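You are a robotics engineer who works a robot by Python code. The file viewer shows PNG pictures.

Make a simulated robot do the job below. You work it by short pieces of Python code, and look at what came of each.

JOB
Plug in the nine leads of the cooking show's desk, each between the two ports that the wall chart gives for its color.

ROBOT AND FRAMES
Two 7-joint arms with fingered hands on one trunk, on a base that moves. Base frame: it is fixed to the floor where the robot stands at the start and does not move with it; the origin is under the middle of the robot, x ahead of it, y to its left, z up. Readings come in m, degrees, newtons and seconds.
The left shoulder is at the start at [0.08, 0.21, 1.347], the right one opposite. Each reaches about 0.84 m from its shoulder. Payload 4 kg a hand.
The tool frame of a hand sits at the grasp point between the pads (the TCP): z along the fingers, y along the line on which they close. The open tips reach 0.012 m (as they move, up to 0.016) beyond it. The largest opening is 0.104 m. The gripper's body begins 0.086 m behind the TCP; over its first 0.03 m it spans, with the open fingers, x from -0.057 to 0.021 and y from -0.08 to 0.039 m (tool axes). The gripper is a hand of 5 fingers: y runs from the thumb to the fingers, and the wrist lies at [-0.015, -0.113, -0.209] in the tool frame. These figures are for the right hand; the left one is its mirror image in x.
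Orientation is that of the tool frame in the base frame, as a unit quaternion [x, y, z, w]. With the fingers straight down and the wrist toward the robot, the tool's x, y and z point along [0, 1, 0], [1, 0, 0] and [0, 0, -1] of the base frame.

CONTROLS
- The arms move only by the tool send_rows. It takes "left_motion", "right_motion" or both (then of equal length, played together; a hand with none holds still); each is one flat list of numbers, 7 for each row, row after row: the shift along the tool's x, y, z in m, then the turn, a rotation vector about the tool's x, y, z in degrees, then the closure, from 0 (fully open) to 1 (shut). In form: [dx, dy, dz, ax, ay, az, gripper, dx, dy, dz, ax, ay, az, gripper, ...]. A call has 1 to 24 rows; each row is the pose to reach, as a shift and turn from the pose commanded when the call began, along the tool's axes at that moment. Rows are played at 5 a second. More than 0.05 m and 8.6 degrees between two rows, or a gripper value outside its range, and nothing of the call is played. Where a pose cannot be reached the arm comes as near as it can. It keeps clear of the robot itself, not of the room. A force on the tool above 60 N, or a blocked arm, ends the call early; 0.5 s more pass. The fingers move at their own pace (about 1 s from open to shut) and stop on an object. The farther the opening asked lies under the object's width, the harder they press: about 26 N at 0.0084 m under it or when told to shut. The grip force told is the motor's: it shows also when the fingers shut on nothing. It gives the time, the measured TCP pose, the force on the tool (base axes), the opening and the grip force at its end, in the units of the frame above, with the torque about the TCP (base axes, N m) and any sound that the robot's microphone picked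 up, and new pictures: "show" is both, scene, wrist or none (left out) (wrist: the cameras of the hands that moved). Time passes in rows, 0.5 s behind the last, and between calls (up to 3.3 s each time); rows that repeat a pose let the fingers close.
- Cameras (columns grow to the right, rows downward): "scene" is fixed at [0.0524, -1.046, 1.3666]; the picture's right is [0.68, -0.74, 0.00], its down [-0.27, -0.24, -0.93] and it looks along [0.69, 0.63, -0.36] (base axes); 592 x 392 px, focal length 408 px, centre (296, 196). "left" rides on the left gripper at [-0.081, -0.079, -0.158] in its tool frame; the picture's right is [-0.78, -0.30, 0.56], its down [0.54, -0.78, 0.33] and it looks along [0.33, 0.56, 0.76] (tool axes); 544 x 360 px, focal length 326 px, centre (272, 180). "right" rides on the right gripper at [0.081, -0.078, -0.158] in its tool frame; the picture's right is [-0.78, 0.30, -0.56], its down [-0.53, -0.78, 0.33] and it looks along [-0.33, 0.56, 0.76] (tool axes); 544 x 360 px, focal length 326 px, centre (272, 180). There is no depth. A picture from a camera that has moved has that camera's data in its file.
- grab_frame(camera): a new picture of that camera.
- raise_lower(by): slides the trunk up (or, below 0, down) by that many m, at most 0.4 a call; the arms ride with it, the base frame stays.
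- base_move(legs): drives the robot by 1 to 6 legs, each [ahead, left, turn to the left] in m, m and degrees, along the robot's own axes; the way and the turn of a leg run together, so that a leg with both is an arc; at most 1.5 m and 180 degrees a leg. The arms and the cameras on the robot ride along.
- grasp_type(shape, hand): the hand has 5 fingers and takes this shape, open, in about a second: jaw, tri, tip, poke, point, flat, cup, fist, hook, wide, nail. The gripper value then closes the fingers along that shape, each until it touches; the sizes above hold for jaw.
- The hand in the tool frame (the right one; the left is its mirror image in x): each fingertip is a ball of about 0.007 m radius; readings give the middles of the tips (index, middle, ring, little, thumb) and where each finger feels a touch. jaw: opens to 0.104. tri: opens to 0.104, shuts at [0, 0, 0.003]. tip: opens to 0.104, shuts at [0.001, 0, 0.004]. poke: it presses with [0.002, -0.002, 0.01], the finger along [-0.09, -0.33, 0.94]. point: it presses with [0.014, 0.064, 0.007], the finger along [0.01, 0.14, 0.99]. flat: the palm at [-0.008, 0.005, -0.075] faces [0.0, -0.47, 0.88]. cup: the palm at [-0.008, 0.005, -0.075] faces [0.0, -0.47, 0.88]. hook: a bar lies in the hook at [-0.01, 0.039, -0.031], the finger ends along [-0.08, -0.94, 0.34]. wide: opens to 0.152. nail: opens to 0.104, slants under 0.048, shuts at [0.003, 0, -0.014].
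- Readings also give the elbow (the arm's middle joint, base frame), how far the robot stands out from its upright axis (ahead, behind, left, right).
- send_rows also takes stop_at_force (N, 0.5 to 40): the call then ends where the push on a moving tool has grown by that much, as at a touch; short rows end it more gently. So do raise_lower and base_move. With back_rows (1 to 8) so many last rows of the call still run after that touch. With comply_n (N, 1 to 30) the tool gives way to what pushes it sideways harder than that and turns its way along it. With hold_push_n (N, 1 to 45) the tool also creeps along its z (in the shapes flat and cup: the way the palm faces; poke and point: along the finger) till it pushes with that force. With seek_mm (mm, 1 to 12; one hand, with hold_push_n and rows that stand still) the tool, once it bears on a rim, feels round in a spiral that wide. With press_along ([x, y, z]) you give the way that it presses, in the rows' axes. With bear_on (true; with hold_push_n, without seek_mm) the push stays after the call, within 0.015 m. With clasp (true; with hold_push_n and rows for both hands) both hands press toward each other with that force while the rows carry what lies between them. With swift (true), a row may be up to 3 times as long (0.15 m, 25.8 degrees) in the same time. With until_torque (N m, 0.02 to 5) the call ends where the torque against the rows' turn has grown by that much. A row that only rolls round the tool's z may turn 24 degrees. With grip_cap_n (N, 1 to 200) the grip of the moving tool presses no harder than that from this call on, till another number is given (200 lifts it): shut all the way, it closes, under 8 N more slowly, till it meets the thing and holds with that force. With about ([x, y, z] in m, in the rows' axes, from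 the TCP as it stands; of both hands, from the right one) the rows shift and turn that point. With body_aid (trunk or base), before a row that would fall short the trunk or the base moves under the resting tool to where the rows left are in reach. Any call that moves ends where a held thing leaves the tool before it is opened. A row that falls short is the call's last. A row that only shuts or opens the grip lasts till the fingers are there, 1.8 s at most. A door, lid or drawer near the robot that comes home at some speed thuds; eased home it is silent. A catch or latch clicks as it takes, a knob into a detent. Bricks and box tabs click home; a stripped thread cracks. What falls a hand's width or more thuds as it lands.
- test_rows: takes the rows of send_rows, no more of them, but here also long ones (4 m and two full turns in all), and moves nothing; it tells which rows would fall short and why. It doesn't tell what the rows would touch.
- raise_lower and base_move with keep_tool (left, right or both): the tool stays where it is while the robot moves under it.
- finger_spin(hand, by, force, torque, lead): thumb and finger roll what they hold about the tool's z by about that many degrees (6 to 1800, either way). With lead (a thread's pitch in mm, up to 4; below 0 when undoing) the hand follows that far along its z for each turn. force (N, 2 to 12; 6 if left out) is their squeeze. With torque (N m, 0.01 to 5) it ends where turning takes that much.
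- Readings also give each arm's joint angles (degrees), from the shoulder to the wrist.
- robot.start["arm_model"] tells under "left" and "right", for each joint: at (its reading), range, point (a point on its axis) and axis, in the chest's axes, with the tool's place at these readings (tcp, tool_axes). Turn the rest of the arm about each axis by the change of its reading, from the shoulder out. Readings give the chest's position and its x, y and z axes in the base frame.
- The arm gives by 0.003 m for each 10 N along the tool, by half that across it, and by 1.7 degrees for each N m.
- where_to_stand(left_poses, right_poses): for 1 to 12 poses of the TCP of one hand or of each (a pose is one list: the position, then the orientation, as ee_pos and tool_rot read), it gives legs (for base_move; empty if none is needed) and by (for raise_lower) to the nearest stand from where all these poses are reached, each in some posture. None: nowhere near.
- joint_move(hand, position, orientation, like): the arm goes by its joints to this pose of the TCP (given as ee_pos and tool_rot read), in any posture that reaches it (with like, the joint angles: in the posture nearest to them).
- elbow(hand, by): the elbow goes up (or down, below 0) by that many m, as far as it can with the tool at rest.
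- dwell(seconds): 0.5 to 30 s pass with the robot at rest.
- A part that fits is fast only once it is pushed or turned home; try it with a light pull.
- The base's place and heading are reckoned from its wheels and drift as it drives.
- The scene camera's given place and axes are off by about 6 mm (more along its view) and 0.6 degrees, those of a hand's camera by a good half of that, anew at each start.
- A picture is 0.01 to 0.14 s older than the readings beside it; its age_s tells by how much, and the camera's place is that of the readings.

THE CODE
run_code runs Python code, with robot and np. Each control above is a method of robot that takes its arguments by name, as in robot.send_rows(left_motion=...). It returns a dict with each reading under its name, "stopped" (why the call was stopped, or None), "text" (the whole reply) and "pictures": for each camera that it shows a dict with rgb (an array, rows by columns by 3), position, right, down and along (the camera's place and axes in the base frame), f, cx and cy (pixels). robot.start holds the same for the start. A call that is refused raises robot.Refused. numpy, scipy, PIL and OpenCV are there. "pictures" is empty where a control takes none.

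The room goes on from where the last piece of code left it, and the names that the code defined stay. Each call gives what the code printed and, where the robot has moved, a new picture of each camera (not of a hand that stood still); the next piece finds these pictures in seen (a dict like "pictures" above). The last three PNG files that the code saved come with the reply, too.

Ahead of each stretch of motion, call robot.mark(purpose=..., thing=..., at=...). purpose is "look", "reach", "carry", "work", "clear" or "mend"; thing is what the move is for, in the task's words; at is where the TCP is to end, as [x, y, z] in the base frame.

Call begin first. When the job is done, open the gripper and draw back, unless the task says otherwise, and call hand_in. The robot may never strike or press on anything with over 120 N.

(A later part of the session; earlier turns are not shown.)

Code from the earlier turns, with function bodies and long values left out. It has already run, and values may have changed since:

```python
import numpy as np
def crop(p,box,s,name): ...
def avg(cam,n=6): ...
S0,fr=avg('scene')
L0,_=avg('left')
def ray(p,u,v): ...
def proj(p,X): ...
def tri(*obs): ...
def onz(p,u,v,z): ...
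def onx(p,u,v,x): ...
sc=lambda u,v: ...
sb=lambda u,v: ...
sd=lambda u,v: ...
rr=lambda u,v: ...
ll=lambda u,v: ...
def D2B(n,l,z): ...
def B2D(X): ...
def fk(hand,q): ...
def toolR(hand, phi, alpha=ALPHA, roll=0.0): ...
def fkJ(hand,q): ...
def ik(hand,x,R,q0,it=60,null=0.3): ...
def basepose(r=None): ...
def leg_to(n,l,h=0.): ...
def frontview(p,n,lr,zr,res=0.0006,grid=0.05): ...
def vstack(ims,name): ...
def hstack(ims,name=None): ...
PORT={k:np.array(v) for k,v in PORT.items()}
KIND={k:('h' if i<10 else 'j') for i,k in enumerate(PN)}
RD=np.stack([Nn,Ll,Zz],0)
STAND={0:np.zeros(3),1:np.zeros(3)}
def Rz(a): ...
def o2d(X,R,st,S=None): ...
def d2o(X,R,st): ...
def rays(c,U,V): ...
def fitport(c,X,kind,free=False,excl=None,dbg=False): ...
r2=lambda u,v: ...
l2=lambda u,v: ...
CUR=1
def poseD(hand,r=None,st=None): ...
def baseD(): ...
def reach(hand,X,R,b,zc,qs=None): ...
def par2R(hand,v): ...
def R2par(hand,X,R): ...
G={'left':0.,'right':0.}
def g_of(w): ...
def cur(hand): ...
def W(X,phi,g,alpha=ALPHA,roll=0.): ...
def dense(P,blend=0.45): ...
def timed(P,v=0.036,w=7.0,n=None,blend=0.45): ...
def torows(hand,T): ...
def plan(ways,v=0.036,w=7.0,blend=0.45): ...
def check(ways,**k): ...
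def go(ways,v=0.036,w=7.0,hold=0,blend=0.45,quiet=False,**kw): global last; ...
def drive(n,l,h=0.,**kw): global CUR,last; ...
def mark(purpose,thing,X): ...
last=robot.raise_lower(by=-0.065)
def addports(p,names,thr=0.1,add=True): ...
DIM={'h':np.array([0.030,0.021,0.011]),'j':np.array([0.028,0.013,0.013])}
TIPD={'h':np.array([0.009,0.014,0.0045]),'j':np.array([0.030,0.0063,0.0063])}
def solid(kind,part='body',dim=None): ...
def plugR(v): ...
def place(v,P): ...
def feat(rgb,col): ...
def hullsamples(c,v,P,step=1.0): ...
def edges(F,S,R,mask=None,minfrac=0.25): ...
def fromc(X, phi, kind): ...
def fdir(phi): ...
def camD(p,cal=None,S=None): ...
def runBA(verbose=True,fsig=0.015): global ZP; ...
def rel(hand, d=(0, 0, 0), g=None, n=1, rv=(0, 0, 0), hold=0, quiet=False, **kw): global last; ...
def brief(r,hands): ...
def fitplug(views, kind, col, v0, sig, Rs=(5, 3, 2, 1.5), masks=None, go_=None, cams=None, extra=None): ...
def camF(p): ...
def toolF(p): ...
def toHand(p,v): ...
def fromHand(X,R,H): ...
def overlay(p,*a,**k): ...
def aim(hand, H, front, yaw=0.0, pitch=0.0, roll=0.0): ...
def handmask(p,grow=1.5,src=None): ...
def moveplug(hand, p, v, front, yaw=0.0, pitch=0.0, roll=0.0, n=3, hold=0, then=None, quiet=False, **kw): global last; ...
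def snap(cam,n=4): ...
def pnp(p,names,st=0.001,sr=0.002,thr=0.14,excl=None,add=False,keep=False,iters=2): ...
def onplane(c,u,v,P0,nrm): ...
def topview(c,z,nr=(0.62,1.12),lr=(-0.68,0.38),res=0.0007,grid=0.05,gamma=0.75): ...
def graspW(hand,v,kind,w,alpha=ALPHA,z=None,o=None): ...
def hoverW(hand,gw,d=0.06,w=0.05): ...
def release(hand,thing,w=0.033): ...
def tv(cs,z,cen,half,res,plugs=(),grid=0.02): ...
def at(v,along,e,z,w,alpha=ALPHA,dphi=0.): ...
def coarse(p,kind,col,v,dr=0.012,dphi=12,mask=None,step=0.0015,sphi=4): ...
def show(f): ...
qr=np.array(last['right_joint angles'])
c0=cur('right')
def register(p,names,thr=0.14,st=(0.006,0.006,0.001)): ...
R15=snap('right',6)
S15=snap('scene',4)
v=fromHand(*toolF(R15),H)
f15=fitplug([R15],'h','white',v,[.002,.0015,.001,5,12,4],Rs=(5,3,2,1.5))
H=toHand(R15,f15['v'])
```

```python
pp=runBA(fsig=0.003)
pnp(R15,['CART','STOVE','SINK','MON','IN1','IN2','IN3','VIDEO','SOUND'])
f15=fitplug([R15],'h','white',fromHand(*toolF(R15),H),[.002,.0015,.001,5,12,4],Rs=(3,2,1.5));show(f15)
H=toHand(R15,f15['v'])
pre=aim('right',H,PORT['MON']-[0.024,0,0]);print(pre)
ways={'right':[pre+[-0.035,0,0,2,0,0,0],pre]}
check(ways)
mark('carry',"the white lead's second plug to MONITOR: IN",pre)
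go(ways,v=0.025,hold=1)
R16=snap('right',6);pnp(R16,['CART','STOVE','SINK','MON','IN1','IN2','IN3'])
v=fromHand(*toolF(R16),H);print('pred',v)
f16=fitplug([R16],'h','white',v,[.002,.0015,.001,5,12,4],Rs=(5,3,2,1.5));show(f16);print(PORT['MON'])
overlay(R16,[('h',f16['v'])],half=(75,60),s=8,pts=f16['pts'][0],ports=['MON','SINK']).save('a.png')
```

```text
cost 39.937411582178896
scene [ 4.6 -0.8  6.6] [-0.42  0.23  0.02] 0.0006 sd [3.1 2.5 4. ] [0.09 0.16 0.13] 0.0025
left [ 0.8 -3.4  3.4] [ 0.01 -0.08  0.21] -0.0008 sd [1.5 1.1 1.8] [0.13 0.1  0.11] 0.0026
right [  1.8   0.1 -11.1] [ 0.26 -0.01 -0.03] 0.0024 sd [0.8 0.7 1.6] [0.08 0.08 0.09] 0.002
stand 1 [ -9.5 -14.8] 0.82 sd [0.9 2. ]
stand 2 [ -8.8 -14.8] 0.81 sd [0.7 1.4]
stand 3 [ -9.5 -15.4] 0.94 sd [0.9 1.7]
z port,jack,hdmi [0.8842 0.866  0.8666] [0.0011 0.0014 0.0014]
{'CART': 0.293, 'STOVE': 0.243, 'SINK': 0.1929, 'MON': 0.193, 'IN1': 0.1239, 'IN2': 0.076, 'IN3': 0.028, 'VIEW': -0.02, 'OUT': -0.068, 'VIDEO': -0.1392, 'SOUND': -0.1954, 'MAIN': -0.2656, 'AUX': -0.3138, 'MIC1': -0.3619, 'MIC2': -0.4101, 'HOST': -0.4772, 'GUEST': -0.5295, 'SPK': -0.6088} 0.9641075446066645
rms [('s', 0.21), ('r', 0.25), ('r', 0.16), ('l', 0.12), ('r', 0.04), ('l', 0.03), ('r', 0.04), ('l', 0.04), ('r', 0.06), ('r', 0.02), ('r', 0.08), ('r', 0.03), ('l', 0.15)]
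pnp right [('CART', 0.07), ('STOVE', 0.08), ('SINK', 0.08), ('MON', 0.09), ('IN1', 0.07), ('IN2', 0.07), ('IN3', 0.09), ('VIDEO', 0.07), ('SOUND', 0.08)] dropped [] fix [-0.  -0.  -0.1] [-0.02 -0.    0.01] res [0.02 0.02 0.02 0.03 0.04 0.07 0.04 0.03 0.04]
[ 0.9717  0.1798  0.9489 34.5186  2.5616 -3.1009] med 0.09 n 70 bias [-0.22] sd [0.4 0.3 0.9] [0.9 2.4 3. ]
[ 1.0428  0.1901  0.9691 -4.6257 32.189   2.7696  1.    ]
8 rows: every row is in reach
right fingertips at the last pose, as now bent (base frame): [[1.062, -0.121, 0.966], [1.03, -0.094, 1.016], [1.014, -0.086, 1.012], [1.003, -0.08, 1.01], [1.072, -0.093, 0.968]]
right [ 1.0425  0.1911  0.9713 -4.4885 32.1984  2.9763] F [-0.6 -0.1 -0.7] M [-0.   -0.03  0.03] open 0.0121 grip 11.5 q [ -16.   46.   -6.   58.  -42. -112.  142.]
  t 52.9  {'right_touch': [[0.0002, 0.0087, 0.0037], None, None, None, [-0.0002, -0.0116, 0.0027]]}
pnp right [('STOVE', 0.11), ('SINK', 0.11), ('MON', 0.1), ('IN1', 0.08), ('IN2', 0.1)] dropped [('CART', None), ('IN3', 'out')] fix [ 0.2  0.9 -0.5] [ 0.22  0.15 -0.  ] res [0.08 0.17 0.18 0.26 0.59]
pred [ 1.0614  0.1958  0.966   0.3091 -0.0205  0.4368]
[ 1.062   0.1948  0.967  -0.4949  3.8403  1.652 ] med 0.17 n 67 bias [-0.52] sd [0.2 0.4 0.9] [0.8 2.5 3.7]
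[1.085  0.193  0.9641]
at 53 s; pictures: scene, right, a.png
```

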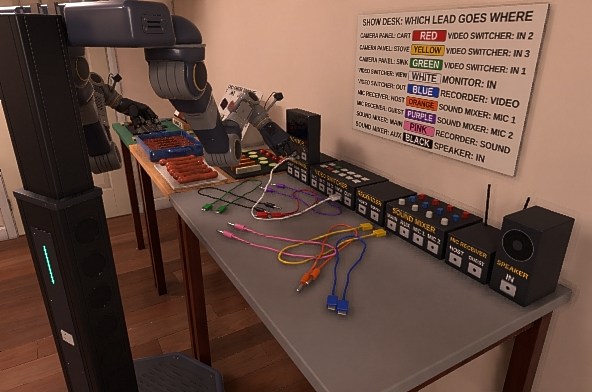

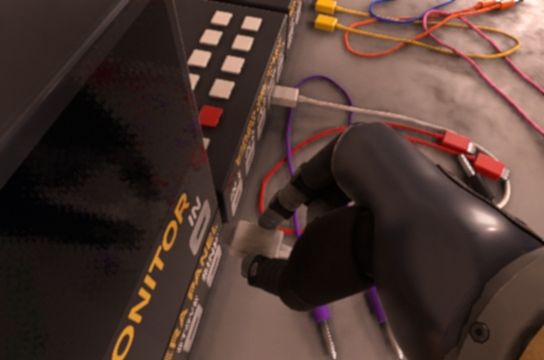

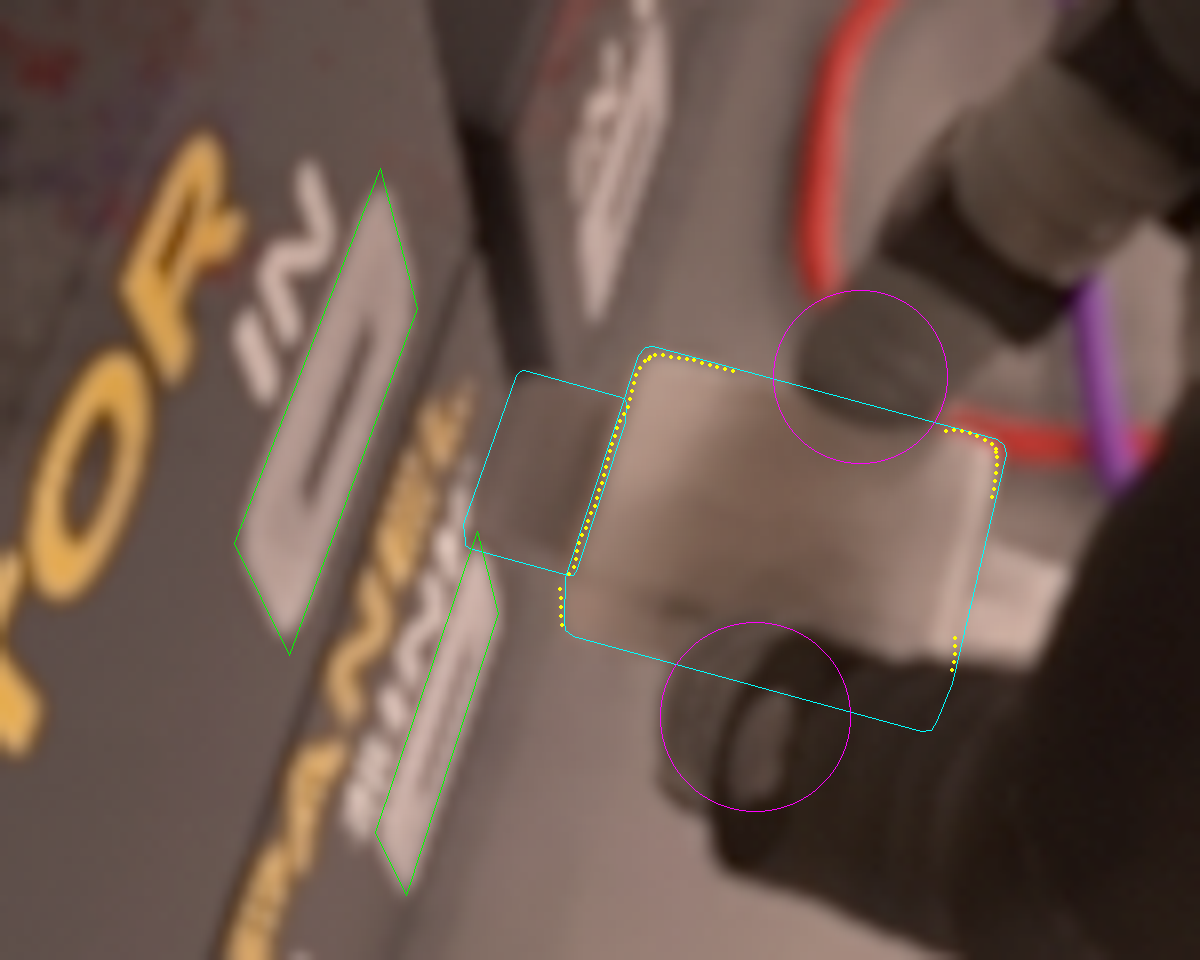

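```python
def force(hand): return Rz(STAND[CUR][2])@RD@np.array(last[hand+'_wrist_force'])
def feed(hand,p,v,port,f1=5.,off=(0,0,0),n=3,step=0.002,**ang):
    kind=KIND[port];Lt=TIPD[kind][0];P_=PORT[port]+off
    X0=toolF(p)[0]-o2d(*p['tool'],p['st'])[0]
    H=moveplug(hand,p,v,P_-[Lt+0.004,0,0],n=n,then=[P_-[d,0,0] for d in np.arange(Lt+0.002,-0.0041,-step)][:24-n],stop_at_force=f1,**ang)
    X,R=poseD(hand);w=fromHand(X+X0,R,H);F=force(hand)
    depth=w[0]+Lt-P_[0]+0.00035*min(F[0],0)
    print('   front',np.round(w,4),'tip depth mm',round(depth*1e3,1))
    return H,depth,X0
def press(hand,H,port,X0,fmax=12):
    X,R=poseD(hand);w=fromHand(X+X0,R,H);d=max(PORT[port][0]-w[0],0)+0.0075
    rel(hand,(d,0,0),n=int(np.ceil(d/0.002)),stop_at_force=fmax)
    X,R=poseD(hand);w=fromHand(X+X0,R,H);print('   front',np.round(w,4),'heard',last.get('heard'))
    return last.get('heard')
def pull(hand,f=3.5):
    F=-force(hand)[0];n0=poseD(hand)[0][0];d=0.00066*(F+f)
    rel(hand,(-d,0,0),n=4,hold=2,quiet=True)
    m=Rz(STAND[CUR][2])@RD@np.array(last[hand+'_mean force']);print('pull',np.round(m,1),'moved mm',round((poseD(hand)[0][0]-n0)*1e3,1),'of',round(d*1e3,1),last.get('heard'))
    return m[0]
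vv=(v+f16['v'])/2
mark('work',"the white lead's second plug into MONITOR: IN",aim('right',H,PORT['MON']))
H,dep,X0=feed('right',R16,vv,'MON')
if last.get('heard') or dep>0.002:
    hd=last.get('heard') or press('right',H,'MON',X0)
    if hd: pull('right')
```

```text
right [ 1.0577  0.1889  0.9684 -4.539  30.4915  1.6844] F [-1.2 -0.1 -0.4] M [ 0.   -0.01  0.03] open 0.0102 grip 20.8 q [ -15.   49.   -6.   52.  -42. -111.  141.]
  t 55.7 stopped in row 8 (right hand): the force on the tool changed by as much as was asked; the commanded pose now lies on the row's line, as far along as the tool got {'right_touch': [[0.0008, 0.0105, 0.0039], None, None, None, [-0.0007, -0.0106, 0.0025]]}
   front [ 1.0757  0.1929  0.9624 -0.2171  0.1609 -0.3481] tip depth mm -0.7
at 56 s; pictures: scene, right
```

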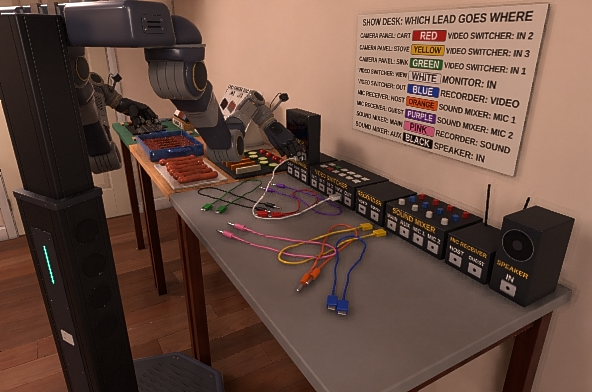

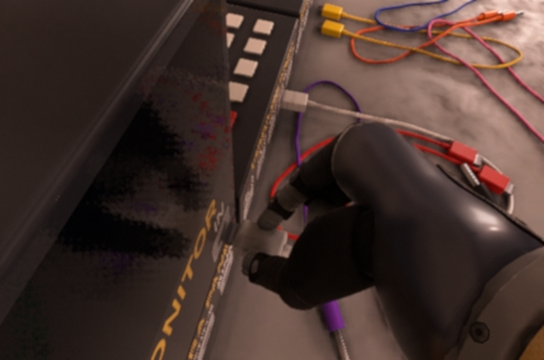

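```python
R17=snap('right',8);S17=snap('scene',6);pnp(R17,['STOVE','SINK','IN1','IN2'],thr=0.16)
v=fromHand(*toolF(R17),H);print('pred',v)
f17=fitplug([R17],'h','white',v,[.002,.0015,.001,5,12,4],Rs=(3,2,1.5));show(f17);print(PORT['MON'])
hstack([overlay(R17,[('h',f17['v'])],half=(50,50),s=8,pts=f17['pts'][0],ports=['MON'],gamma=0.5),overlay(R17,[],center=f17['v'][:3],half=(50,50),s=8,gamma=0.5,tips=False)],'a.png')
hstack([overlay(S17,[('h',f17['v'])],half=(16,16),s=24,ports=['MON'],gamma=0.5),overlay(S17,[],center=f17['v'][:3],half=(16,16),s=24,gamma=0.5)],'b.png')
```

```text
pnp right [('STOVE', 0.1), ('SINK', 0.08), ('IN1', 0.09), ('IN2', 0.08)] dropped [] fix [-0.7  1.7 -1.8] [0.11 0.05 0.03] res [0.08 0.5  0.49 0.16]
pred [ 1.0763  0.1932  0.9616 -0.118   0.2182 -0.2531]
[ 1.075   0.1916  0.9621 -4.8912  1.6012 -0.0034] med 0.19 n 45 bias [0.23] sd [0.3 0.4 0.9] [2.4 5.4 4. ]
[1.085  0.193  0.9641]
at 60 s; pictures: a.png, b.png
```

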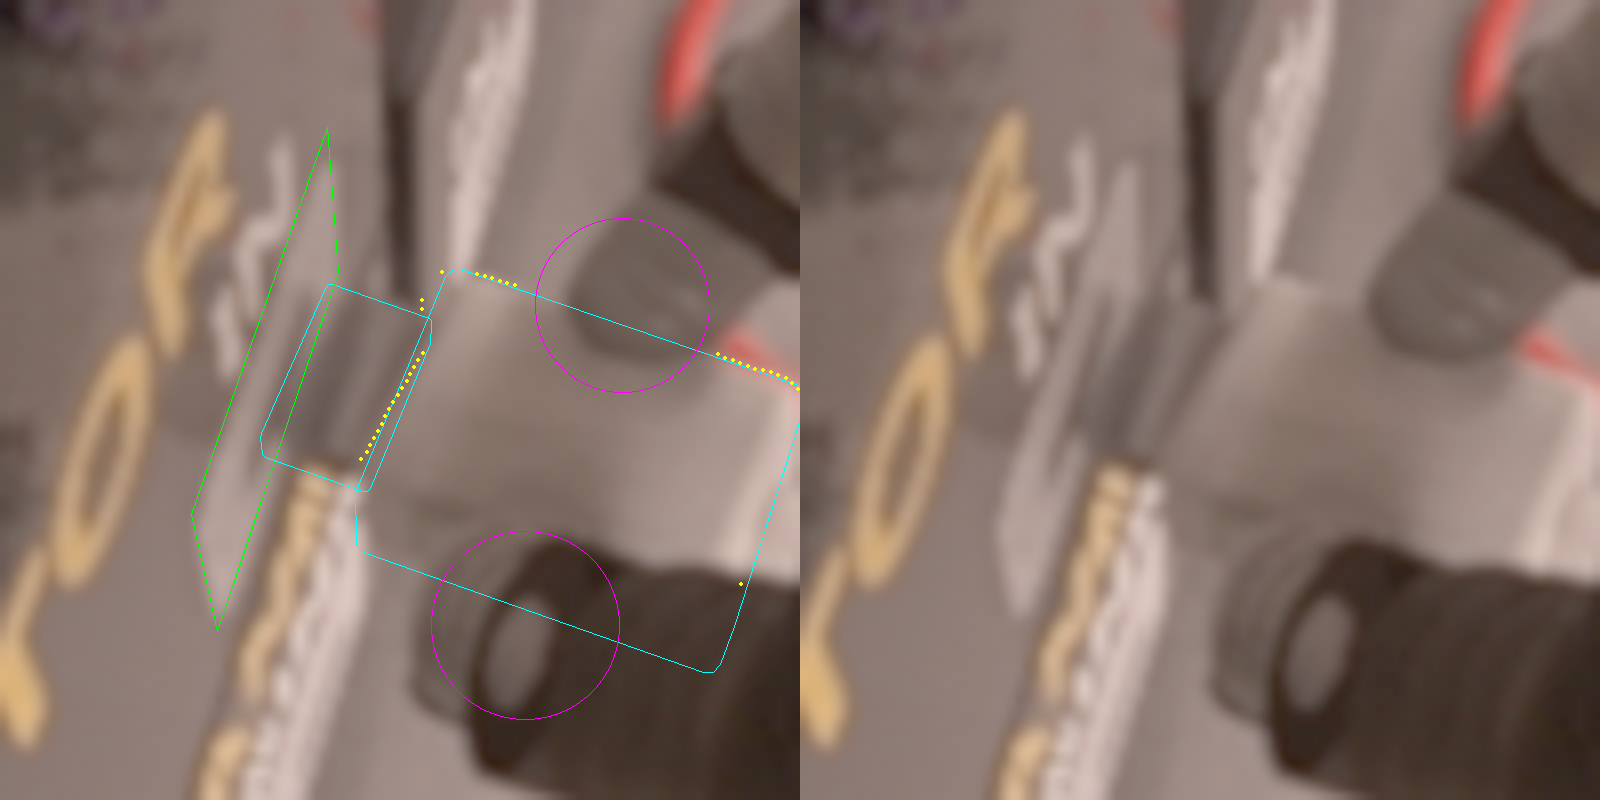

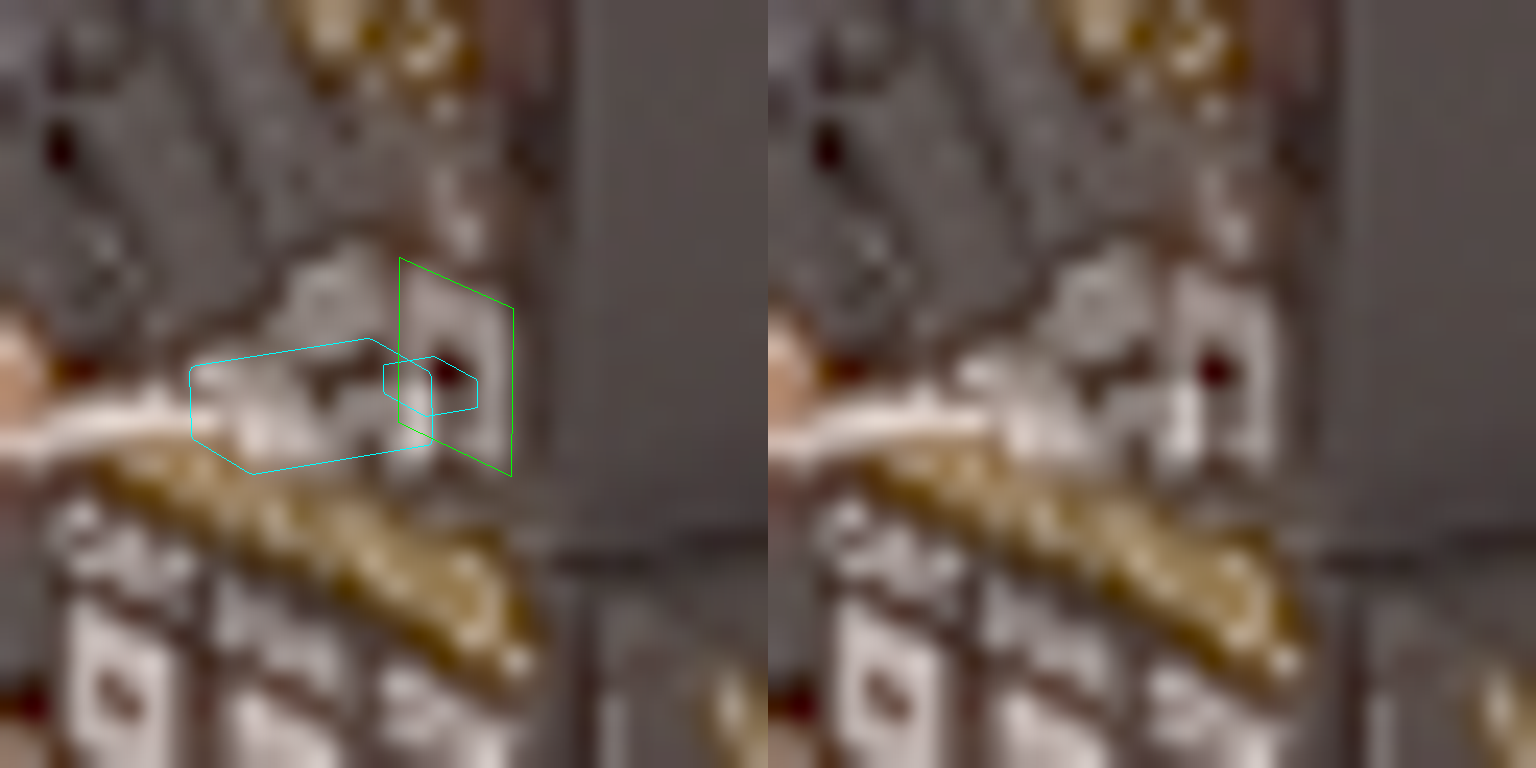

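```python
def seek(hand,f=12,mm=3,rows=3):
    global last
    X,R=poseD(hand)
    last=robot.send_rows(**{hand+'_motion':[0,0,0,0,0,0,G[hand]]*rows},hold_push_n=f,seek_mm=mm,press_along=[float(a) for a in R.T@[1,0,0]])
    brief(last,[hand]);print('   went',np.round((poseD(hand)[0]-X)*1e3,1))
    return last.get('heard')
rel('right',(-0.0015,0,0.003),n=2)
hd=seek('right');print(last['text'][-500:])
X,R=poseD('right');print(fromHand(X+X0,R,H))
```

```text
right [ 1.054   0.19    0.971  -4.4435 30.6369  1.6829] F [-0.3 -0.1 -0.6] M [0.01 0.03 0.  ] open 0.0098 grip 11.9 q [ -15.   49.   -6.   53.  -42. -112.  141.]
  t 61.8  {'right_touch': [[0.0009, 0.0088, 0.0037], None, None, None, [0.0003, -0.0122, 0.0045]]}
right [ 1.0649  0.1919  0.9731 -4.8981 28.696   0.5759] F [-4.6  0.1  0. ] M [-0.07  0.02  0.06] open 0.0099 grip 26.3 q [ -15.   52.   -5.   47.  -41. -111.  141.]
  t 68.5 stopped in row 3 (right hand): it sank and bears again, or is held from two sides; the commanded pose is now the measured one {'left_mean force': [-0.03, -0.01, -0.06], 'right_mean force': [-5.47, 1.19, 0.69], 'right_touch': [[0.0004, 0.0102, 0.0041], None, None, None, [0.0003, -0.0113, 0.0032]], 'the right tool went since the first touch': [0.0054, -0.0001, 0.0012]}
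   went [10.8  1.9  2.1]
 turn about the tool's z of: [40.0, -340.0]
the right tool went since the first touch: [0.0054, -0.0001, 0.0012]
trunk travel left (down, up): [-0.657, 0.183]
robot x, y, heading: [0.4476, -0.0337, 12.3]
stands out: [0.63, 0.27, 0.498, 0.287]
chest position: [0.4496, -0.0323, 1.2816]
chest axes: [[0.9763, 0.2165, -0.002], [-0.2165, 0.9763, -0.0011], [0.0017, 0.0016, 1.0]]
stopped in row 3 (right hand): it sank and bears again, or is held from two sides; the commanded pose is now the measured one
[ 1.0827  0.1958  0.9665 -0.554  -1.713  -1.3177]
at 69 s; pictures: scene, right
```

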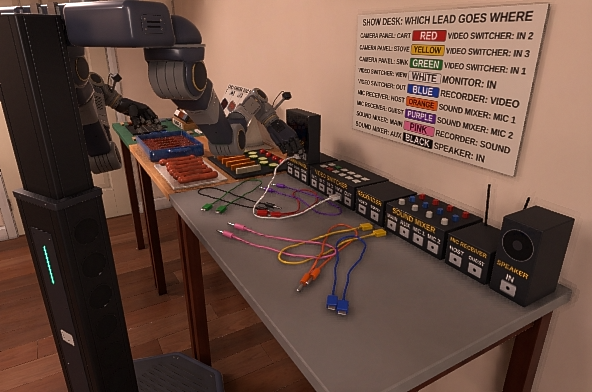

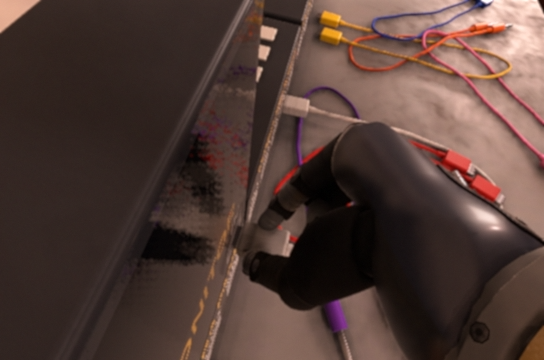

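```python
R18=snap('right',8);S18=snap('scene',8);R18['fix']=R17['fix']
v=fromHand(*toolF(R18),H);print('pred',v)
hstack([overlay(R18,[('h',v)],half=(50,50),s=8,ports=['MON'],gamma=0.5),overlay(R18,[],center=v[:3],half=(50,50),s=8,gamma=0.5,tips=False)],'a.png')
vp=np.r_[PORT['MON'],0,0,0]
hstack([overlay(S18,[('h',vp)],half=(16,16),s=24,ports=['MON'],gamma=0.5),overlay(S18,[],center=vp[:3],half=(16,16),s=24,gamma=0.5)],'b.png')
crop(S18,(230,70,340,190),8,'c.png')
```

```text
pred [ 1.0832  0.1964  0.965  -0.5153 -1.7628 -1.1811]
at 71 s; pictures: a.png, b.png, c.png
```

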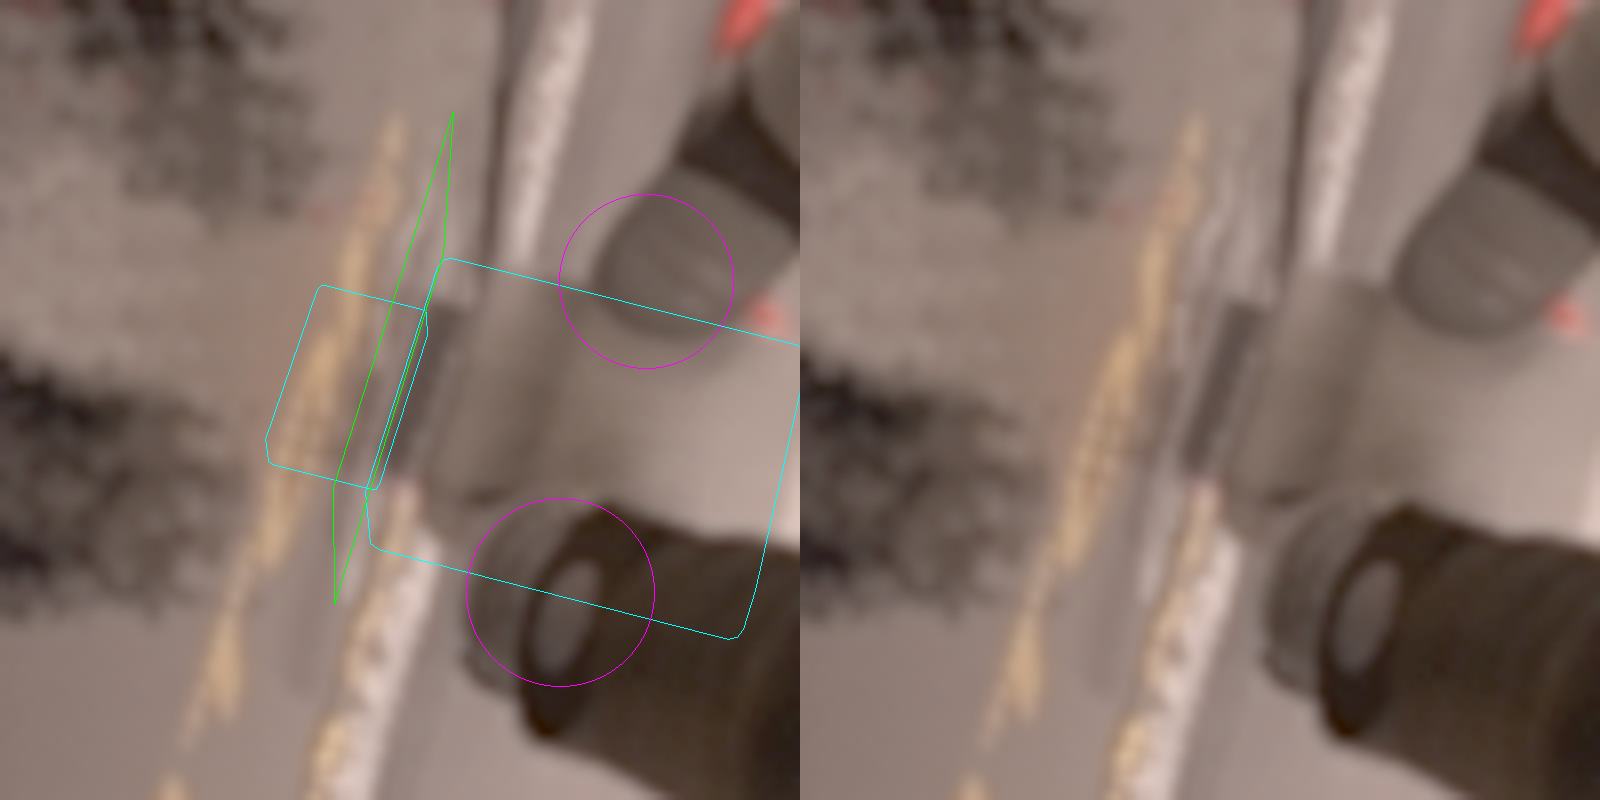

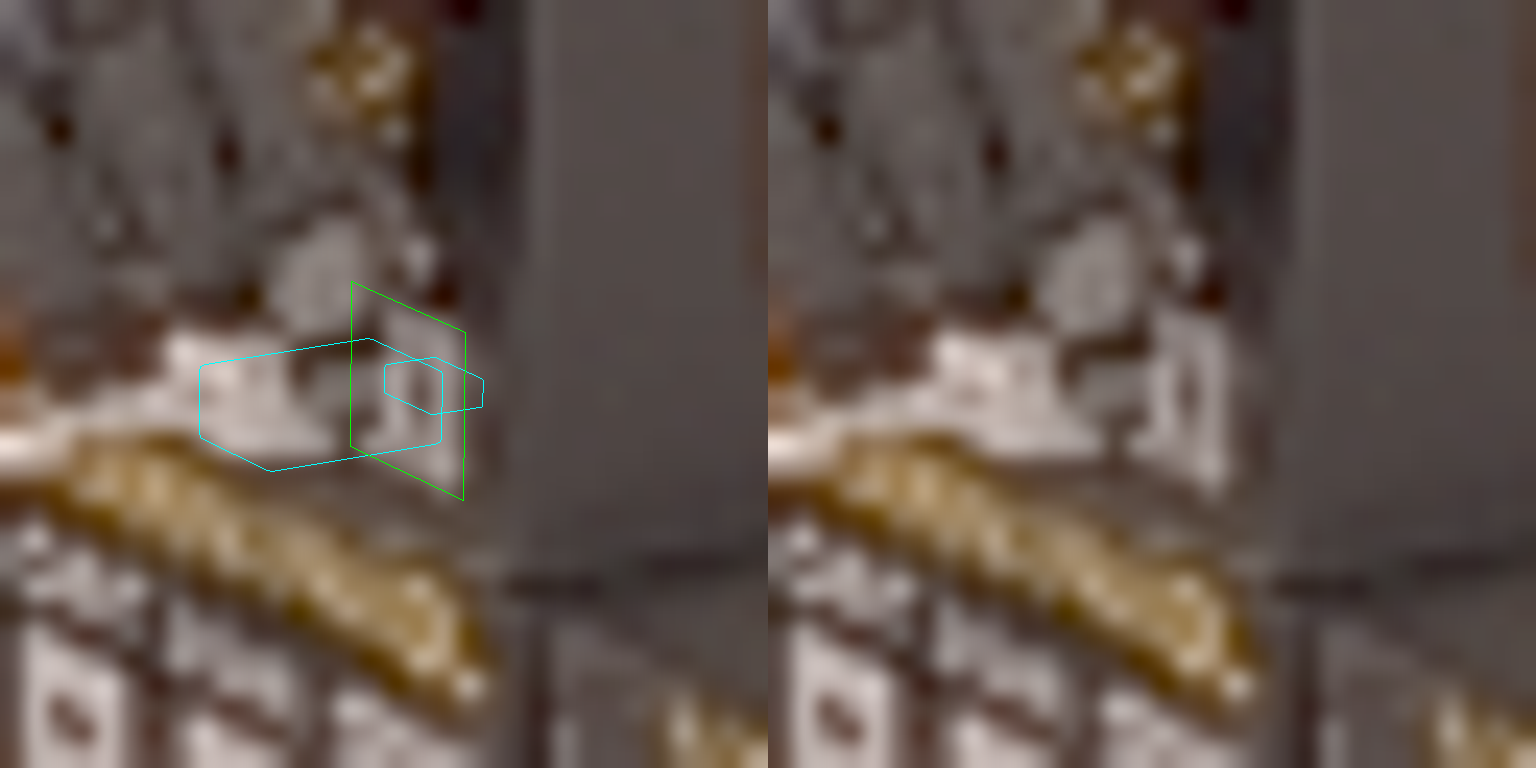

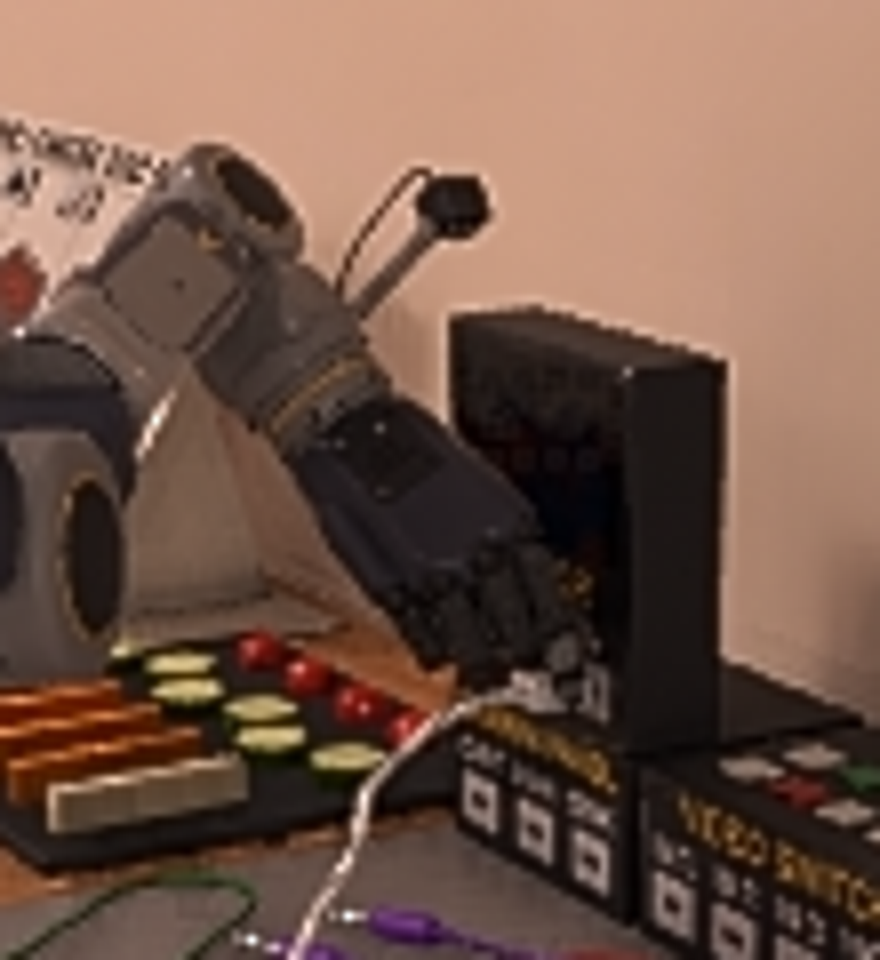

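```python
X,R=poseD('right')
pts=[(-0.0005,-0.0005,-0.001),(0,-0.001,-0.0022)]+[(d,-0.001,-0.0022) for d in np.arange(0.002,0.0141,0.002)]
last=robot.send_rows(right_motion=[float(a) for q in pts for a in [*(R.T@q),0,0,0,1]],stop_at_force=13);brief(last,['right'])
X,R=poseD('right');print(fromHand(X+X0,R,H))
S19=snap('scene',8)
hstack([overlay(S19,[('h',vp)],half=(16,16),s=24,ports=['MON'],gamma=0.5),overlay(S19,[],center=vp[:3],half=(16,16),s=24,gamma=0.5)],'b.png')
```

```text
right [ 1.0689  0.1921  0.9706 -4.8073 28.4775  0.3908] F [-7.4  1.3  0.9] M [-0.01 -0.03  0.11] open 0.0102 grip 25.9 q [ -14.   53.   -5.   46.  -41. -110.  140.]
  t 73.6 stopped in row 9 (right hand): the force on the tool changed by as much as was asked; the commanded pose now lies on the row's line, as far along as the tool got {'right_touch': [[0.0004, 0.0098, 0.0038], None, None, None, [0.0001, -0.0112, 0.0032]], 'heard': 'snap'}
[ 1.0868  0.1959  0.9639 -0.4667 -1.9449 -1.4859]
at 74 s; pictures: scene, right, b.png
```

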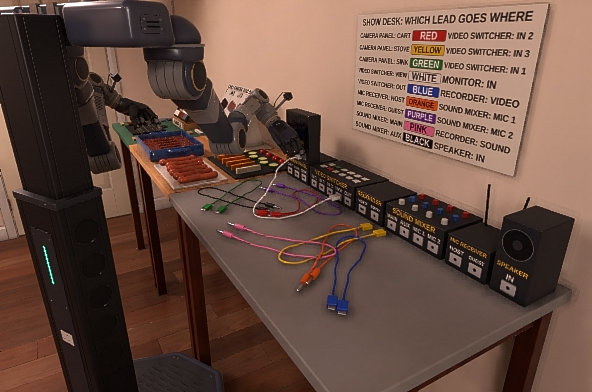

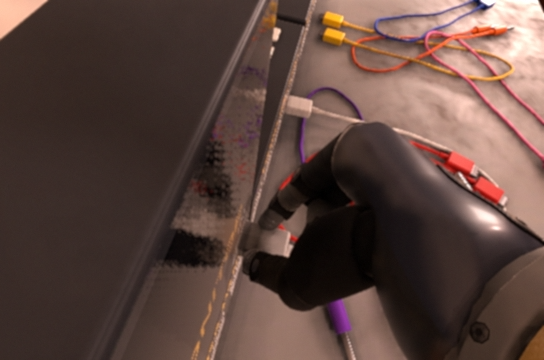

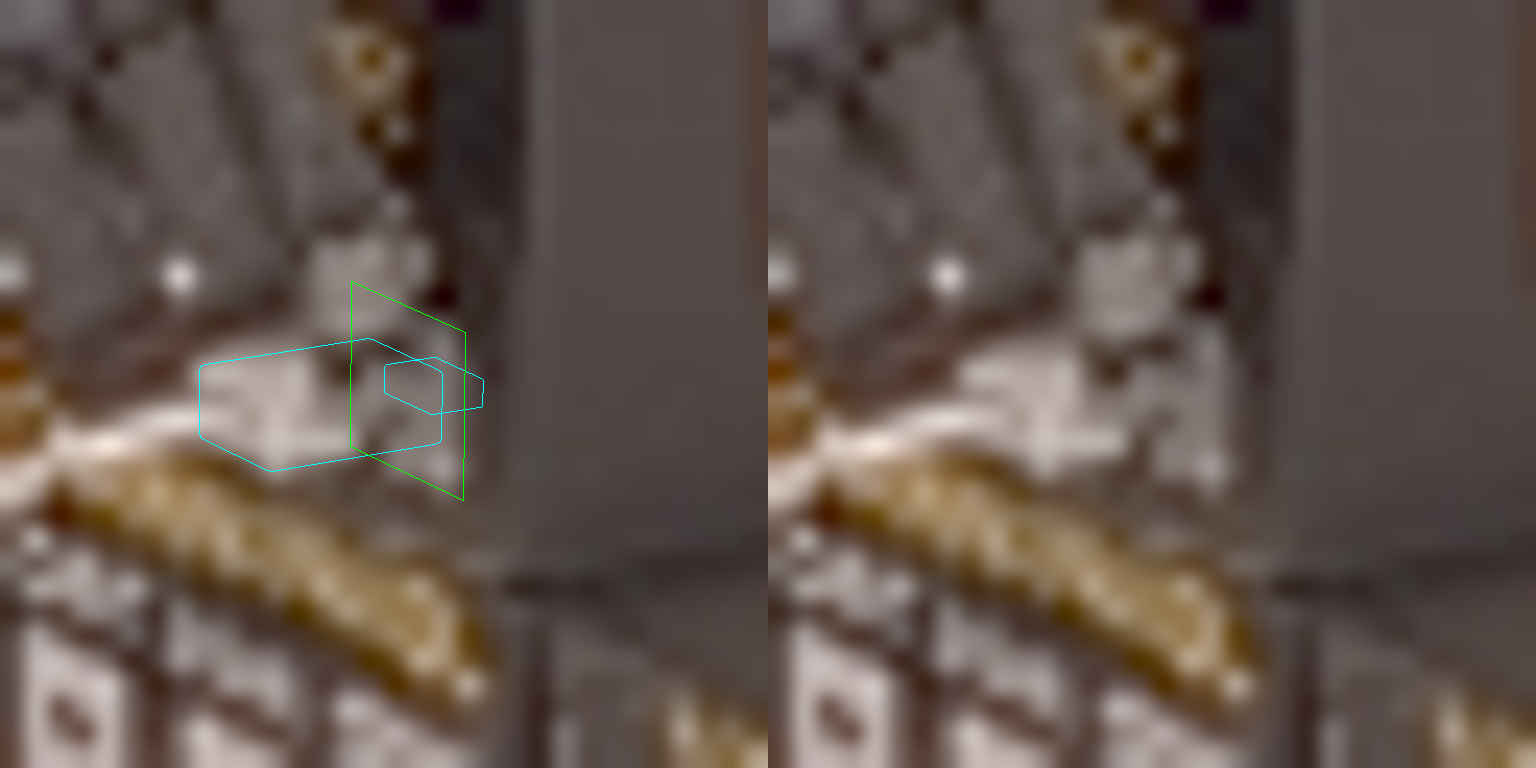

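```python
ZC={'h':0.8666,'j':0.8672}
def pull(hand,f=3.):
    F=-force(hand)[0];n0=poseD(hand)[0][0]
    rel(hand,(-0.013,0,0),n=7,quiet=True,stop_at_force=max(F,0)+f)
    m=force(hand);print('pull from',round(-F,1),'to',np.round(m,1),'moved mm',round((poseD(hand)[0][0]-n0)*1e3,1),'stopped' if last['stopped'] else 'NOT STOPPED',last.get('heard'))
    return bool(last['stopped']) or m[0]>2
ok=pull('right')
if ok:
    release('right',"the white lead's plug in MONITOR: IN")
    c0=cur('right');hv=W([0.955,0.215,1.01],75,g_of(0.04));mark('reach',"the purple lead's plug",hv)
    go({'right':[c0+[-0.02,0,0.04,0,0,0,0],hv]},hold=1)
    R20=snap('right',6);S20=snap('scene',6);L20=snap('left',4)
    crop(S20,(215,130,355,250),9,'a.png');crop(R20,(60,60,420,360),4,'b.png')
```

```text
pull from -7.4 to [ 9.7  3.  -1. ] moved mm -3.9 NOT STOPPED None
right [ 0.9519  0.216   1.0127 73.9658 35.1669  0.5059] F [0.4 0.3 0.3] M [-0.01 -0.03 -0.03] open 0.0402 grip 0.0 q [-14.  12.   2. 114. -16. -79.  67.]
  t 81.6
at 82 s; pictures: scene, right, a.png, b.png
```

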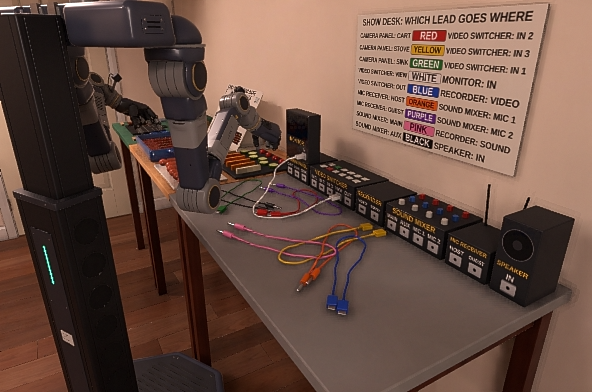

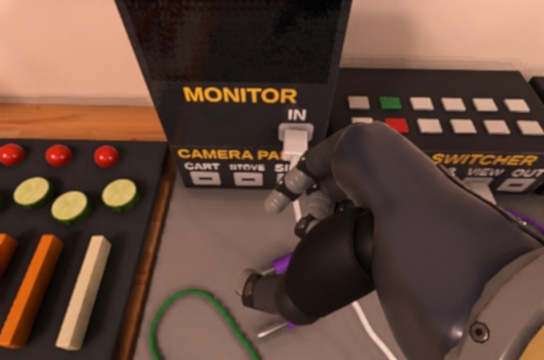

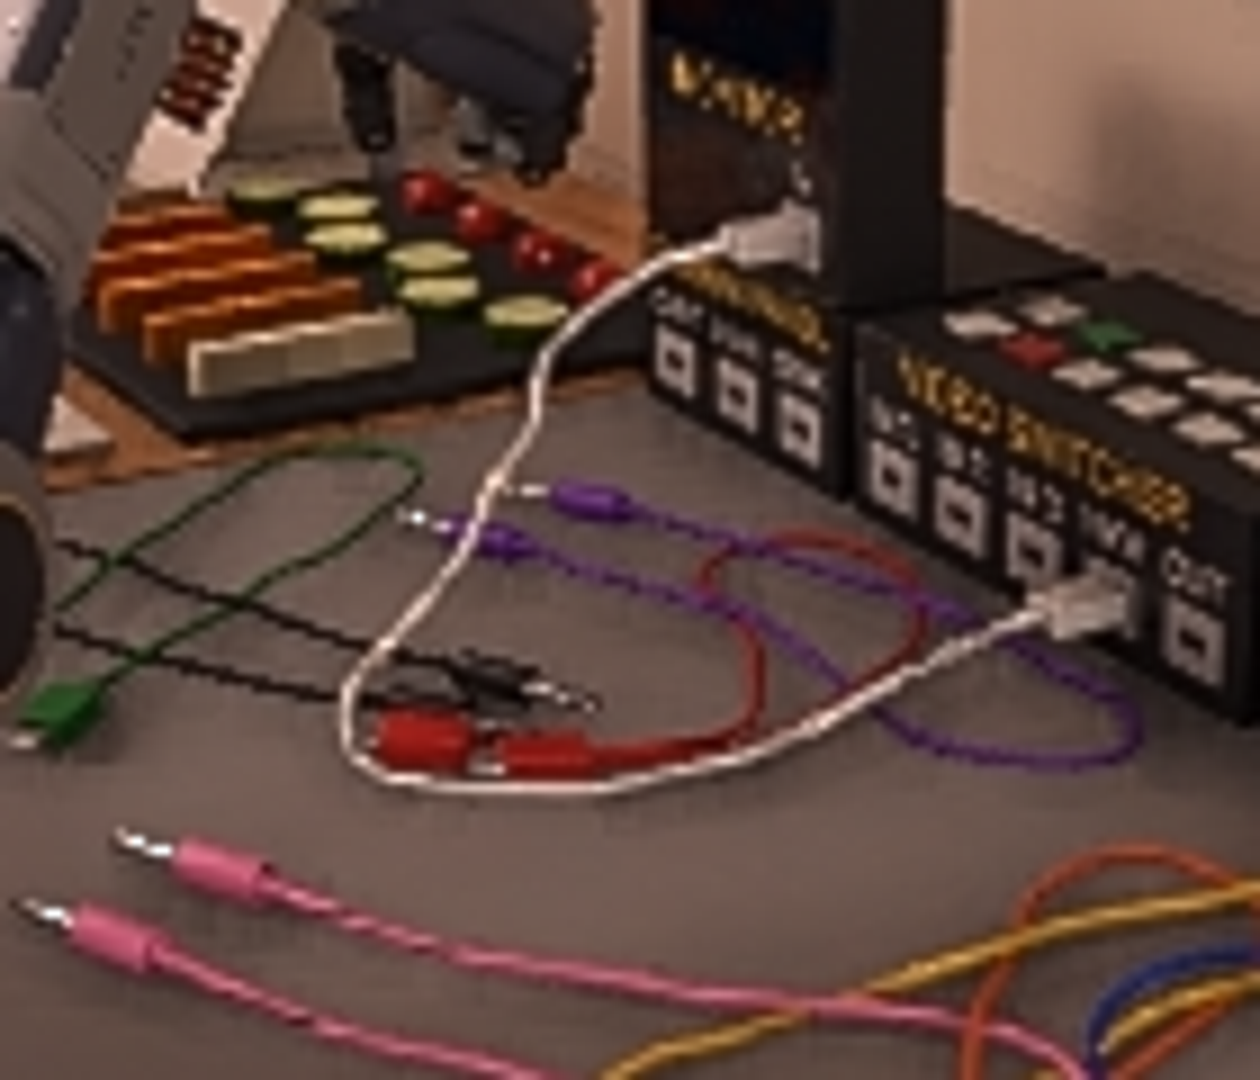

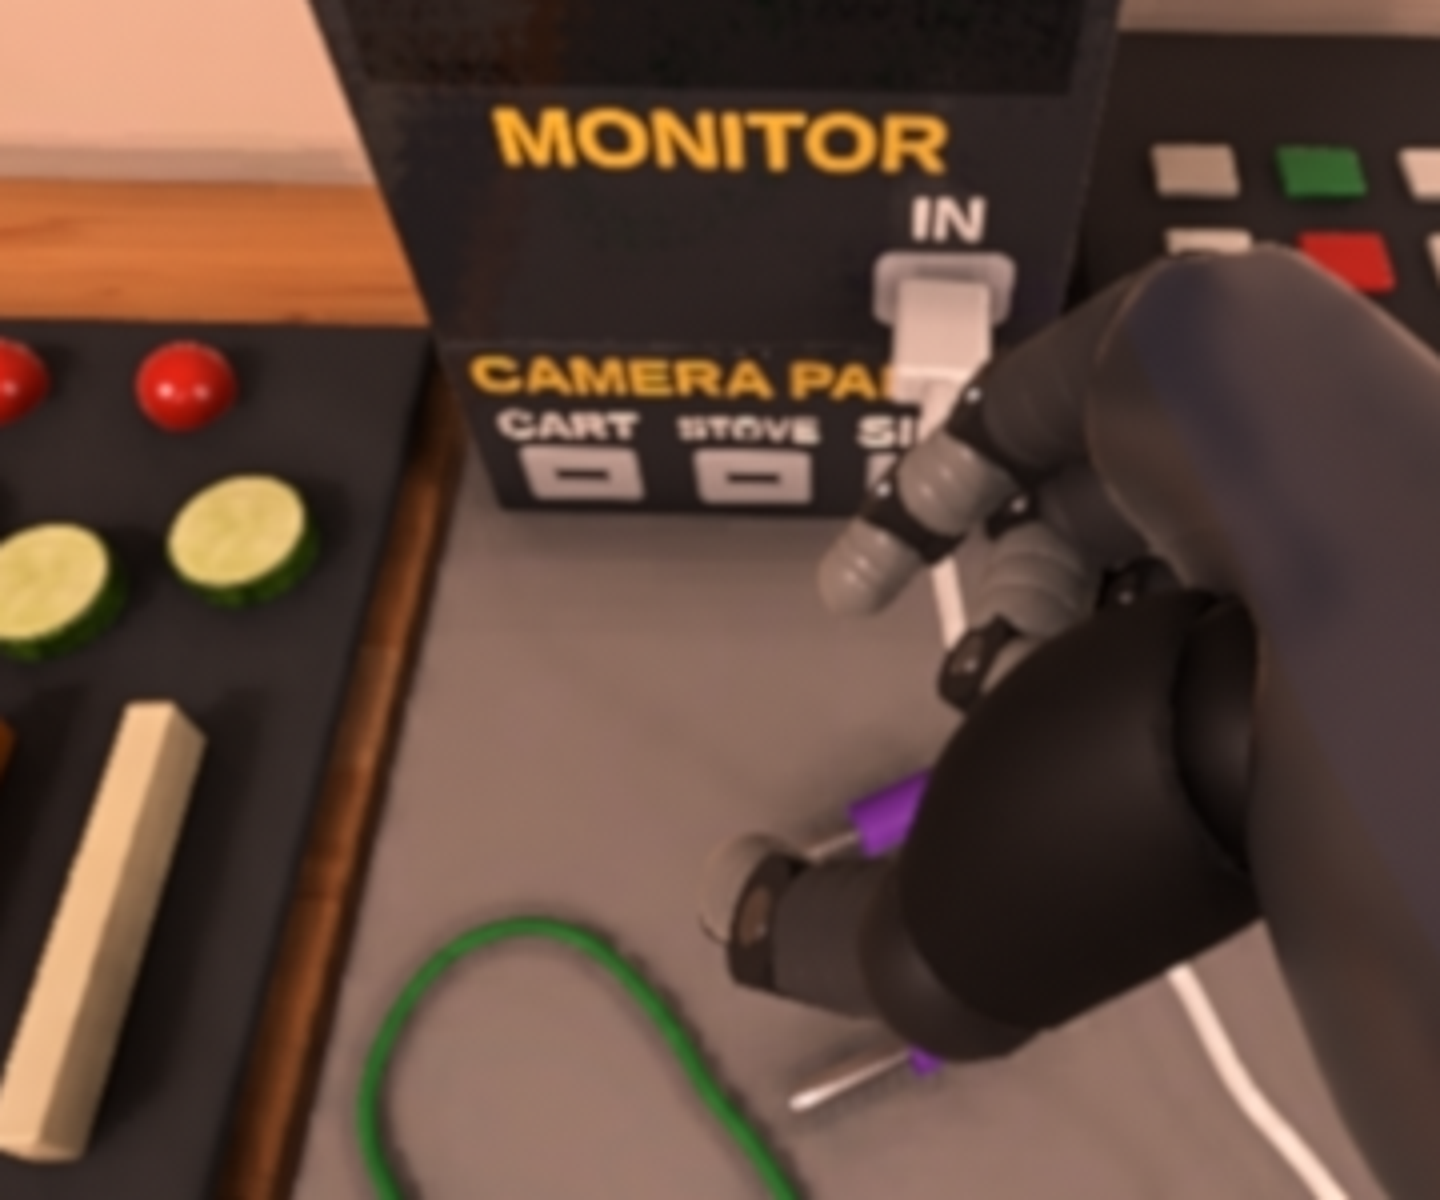

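```python
def pull(hand,f=2.5):
    F=-force(hand)[0];n0=poseD(hand)[0][0]
    rel(hand,(-min(0.012,0.00066*(max(F,0)+5)),0,0),n=5,quiet=True,stop_at_force=f)
    m=force(hand);print('pull from',round(-F,1),'to',np.round(m,1),'moved mm',round((poseD(hand)[0][0]-n0)*1e3,1),'stopped' if last['stopped'] else 'not stopped',last.get('heard'))
    return bool(last['stopped']) or m[0]>1.8
pnp(R20,['CART','STOVE','OUT'])
f=fitplug([R20,S20],'h','white',np.r_[PORT['MON'],0,0,0],[.003,.001,.0003,3,1,1],Rs=(3,2,1.5));show(f)
def curve3(cA,ptsA,cB,ptsB):
    B=np.array(ptsB,float);t=np.linspace(0,len(B)-1,400);B=np.stack([np.interp(t,range(len(B)),B[:,i]) for i in(0,1)],1)
    for u,v in ptsA:
        rs=[tri((cA,u,v),(cB,*b)) for b in B];i=np.argmin([np.abs(r[1]).sum() for r in rs]);print(rs[i][0],rs[i][1])
sw=[(215+u/9,130+v/9) for u,v in [(720,243),(660,265),(600,305),(548,360),(532,420),(490,490),(455,560),(390,640),(348,690),(350,750),(400,785),(590,785),(750,745),(900,675),(1030,612)]]
curve3(camF(R20),[(296,207),(356,304),(372,332),(392,359)],camD(S20),sw[:10])
DIM['j']=np.array([0.028,0.013,0.013])
ims=[]
for p_,X_ in [('far',(0.985,0.21)),('near',(0.935,0.19))]:
    v0=coarse(R15,'j','purple',np.r_[X_,ZC['j'],95,0,0],0.02,dphi=16)
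    f=fitplug([R15],'j','purple',v0,[.004,.004,.0003,10,1,1],Rs=(3,2,1.5));show(f);ims.append(overlay(R15,[('j',f['v'])],half=(50,50),s=7,pts=f['pts'][0]))
hstack(ims,'a.png');topview(camD(S20),0.866,lr=(-0.35,0.38),res=0.0005).save('b.png')
```

```text
pnp right [('CART', 0.09), ('STOVE', 0.1), ('OUT', 0.09)] dropped [] fix [ 0.6  1.2 -0.3] [ 0.1  -0.02  0.07] res [0.03 0.03 0.03]
[ 1.083   0.1924  0.964  -4.7427 -0.4238  0.1688] med 0.18 n 87 bias [0.03 0.08] sd [0.4 0.2 0.3] [1.  1.  0.9]
[1.0069 0.1934 0.955 ] [[-0.0, 0.1], [0.0, -0.0]]
[0.9364 0.1441 0.9228] [[0.0, -0.1], [-0.0, 0.0]]
[0.9178 0.1312 0.9116] [[0.0, -0.1], [-0.0, 0.0]]
[0.9001 0.1156 0.9022] [[0.0, -0.1], [-0.0, 0.0]]
[  0.9855   0.209    0.8673 109.1772   0.249    0.0248] med 0.06 n 98 bias [0.06] sd [0.2 0.2 0.3] [0.7 1.  1. ]
[  0.933    0.1953   0.8672 105.4624  -0.109    0.    ] med 0.08 n 72 bias [0.2] sd [0.1 0.3 0.3] [0.9 1.  1. ]
at 82 s; pictures: a.png, b.png
```

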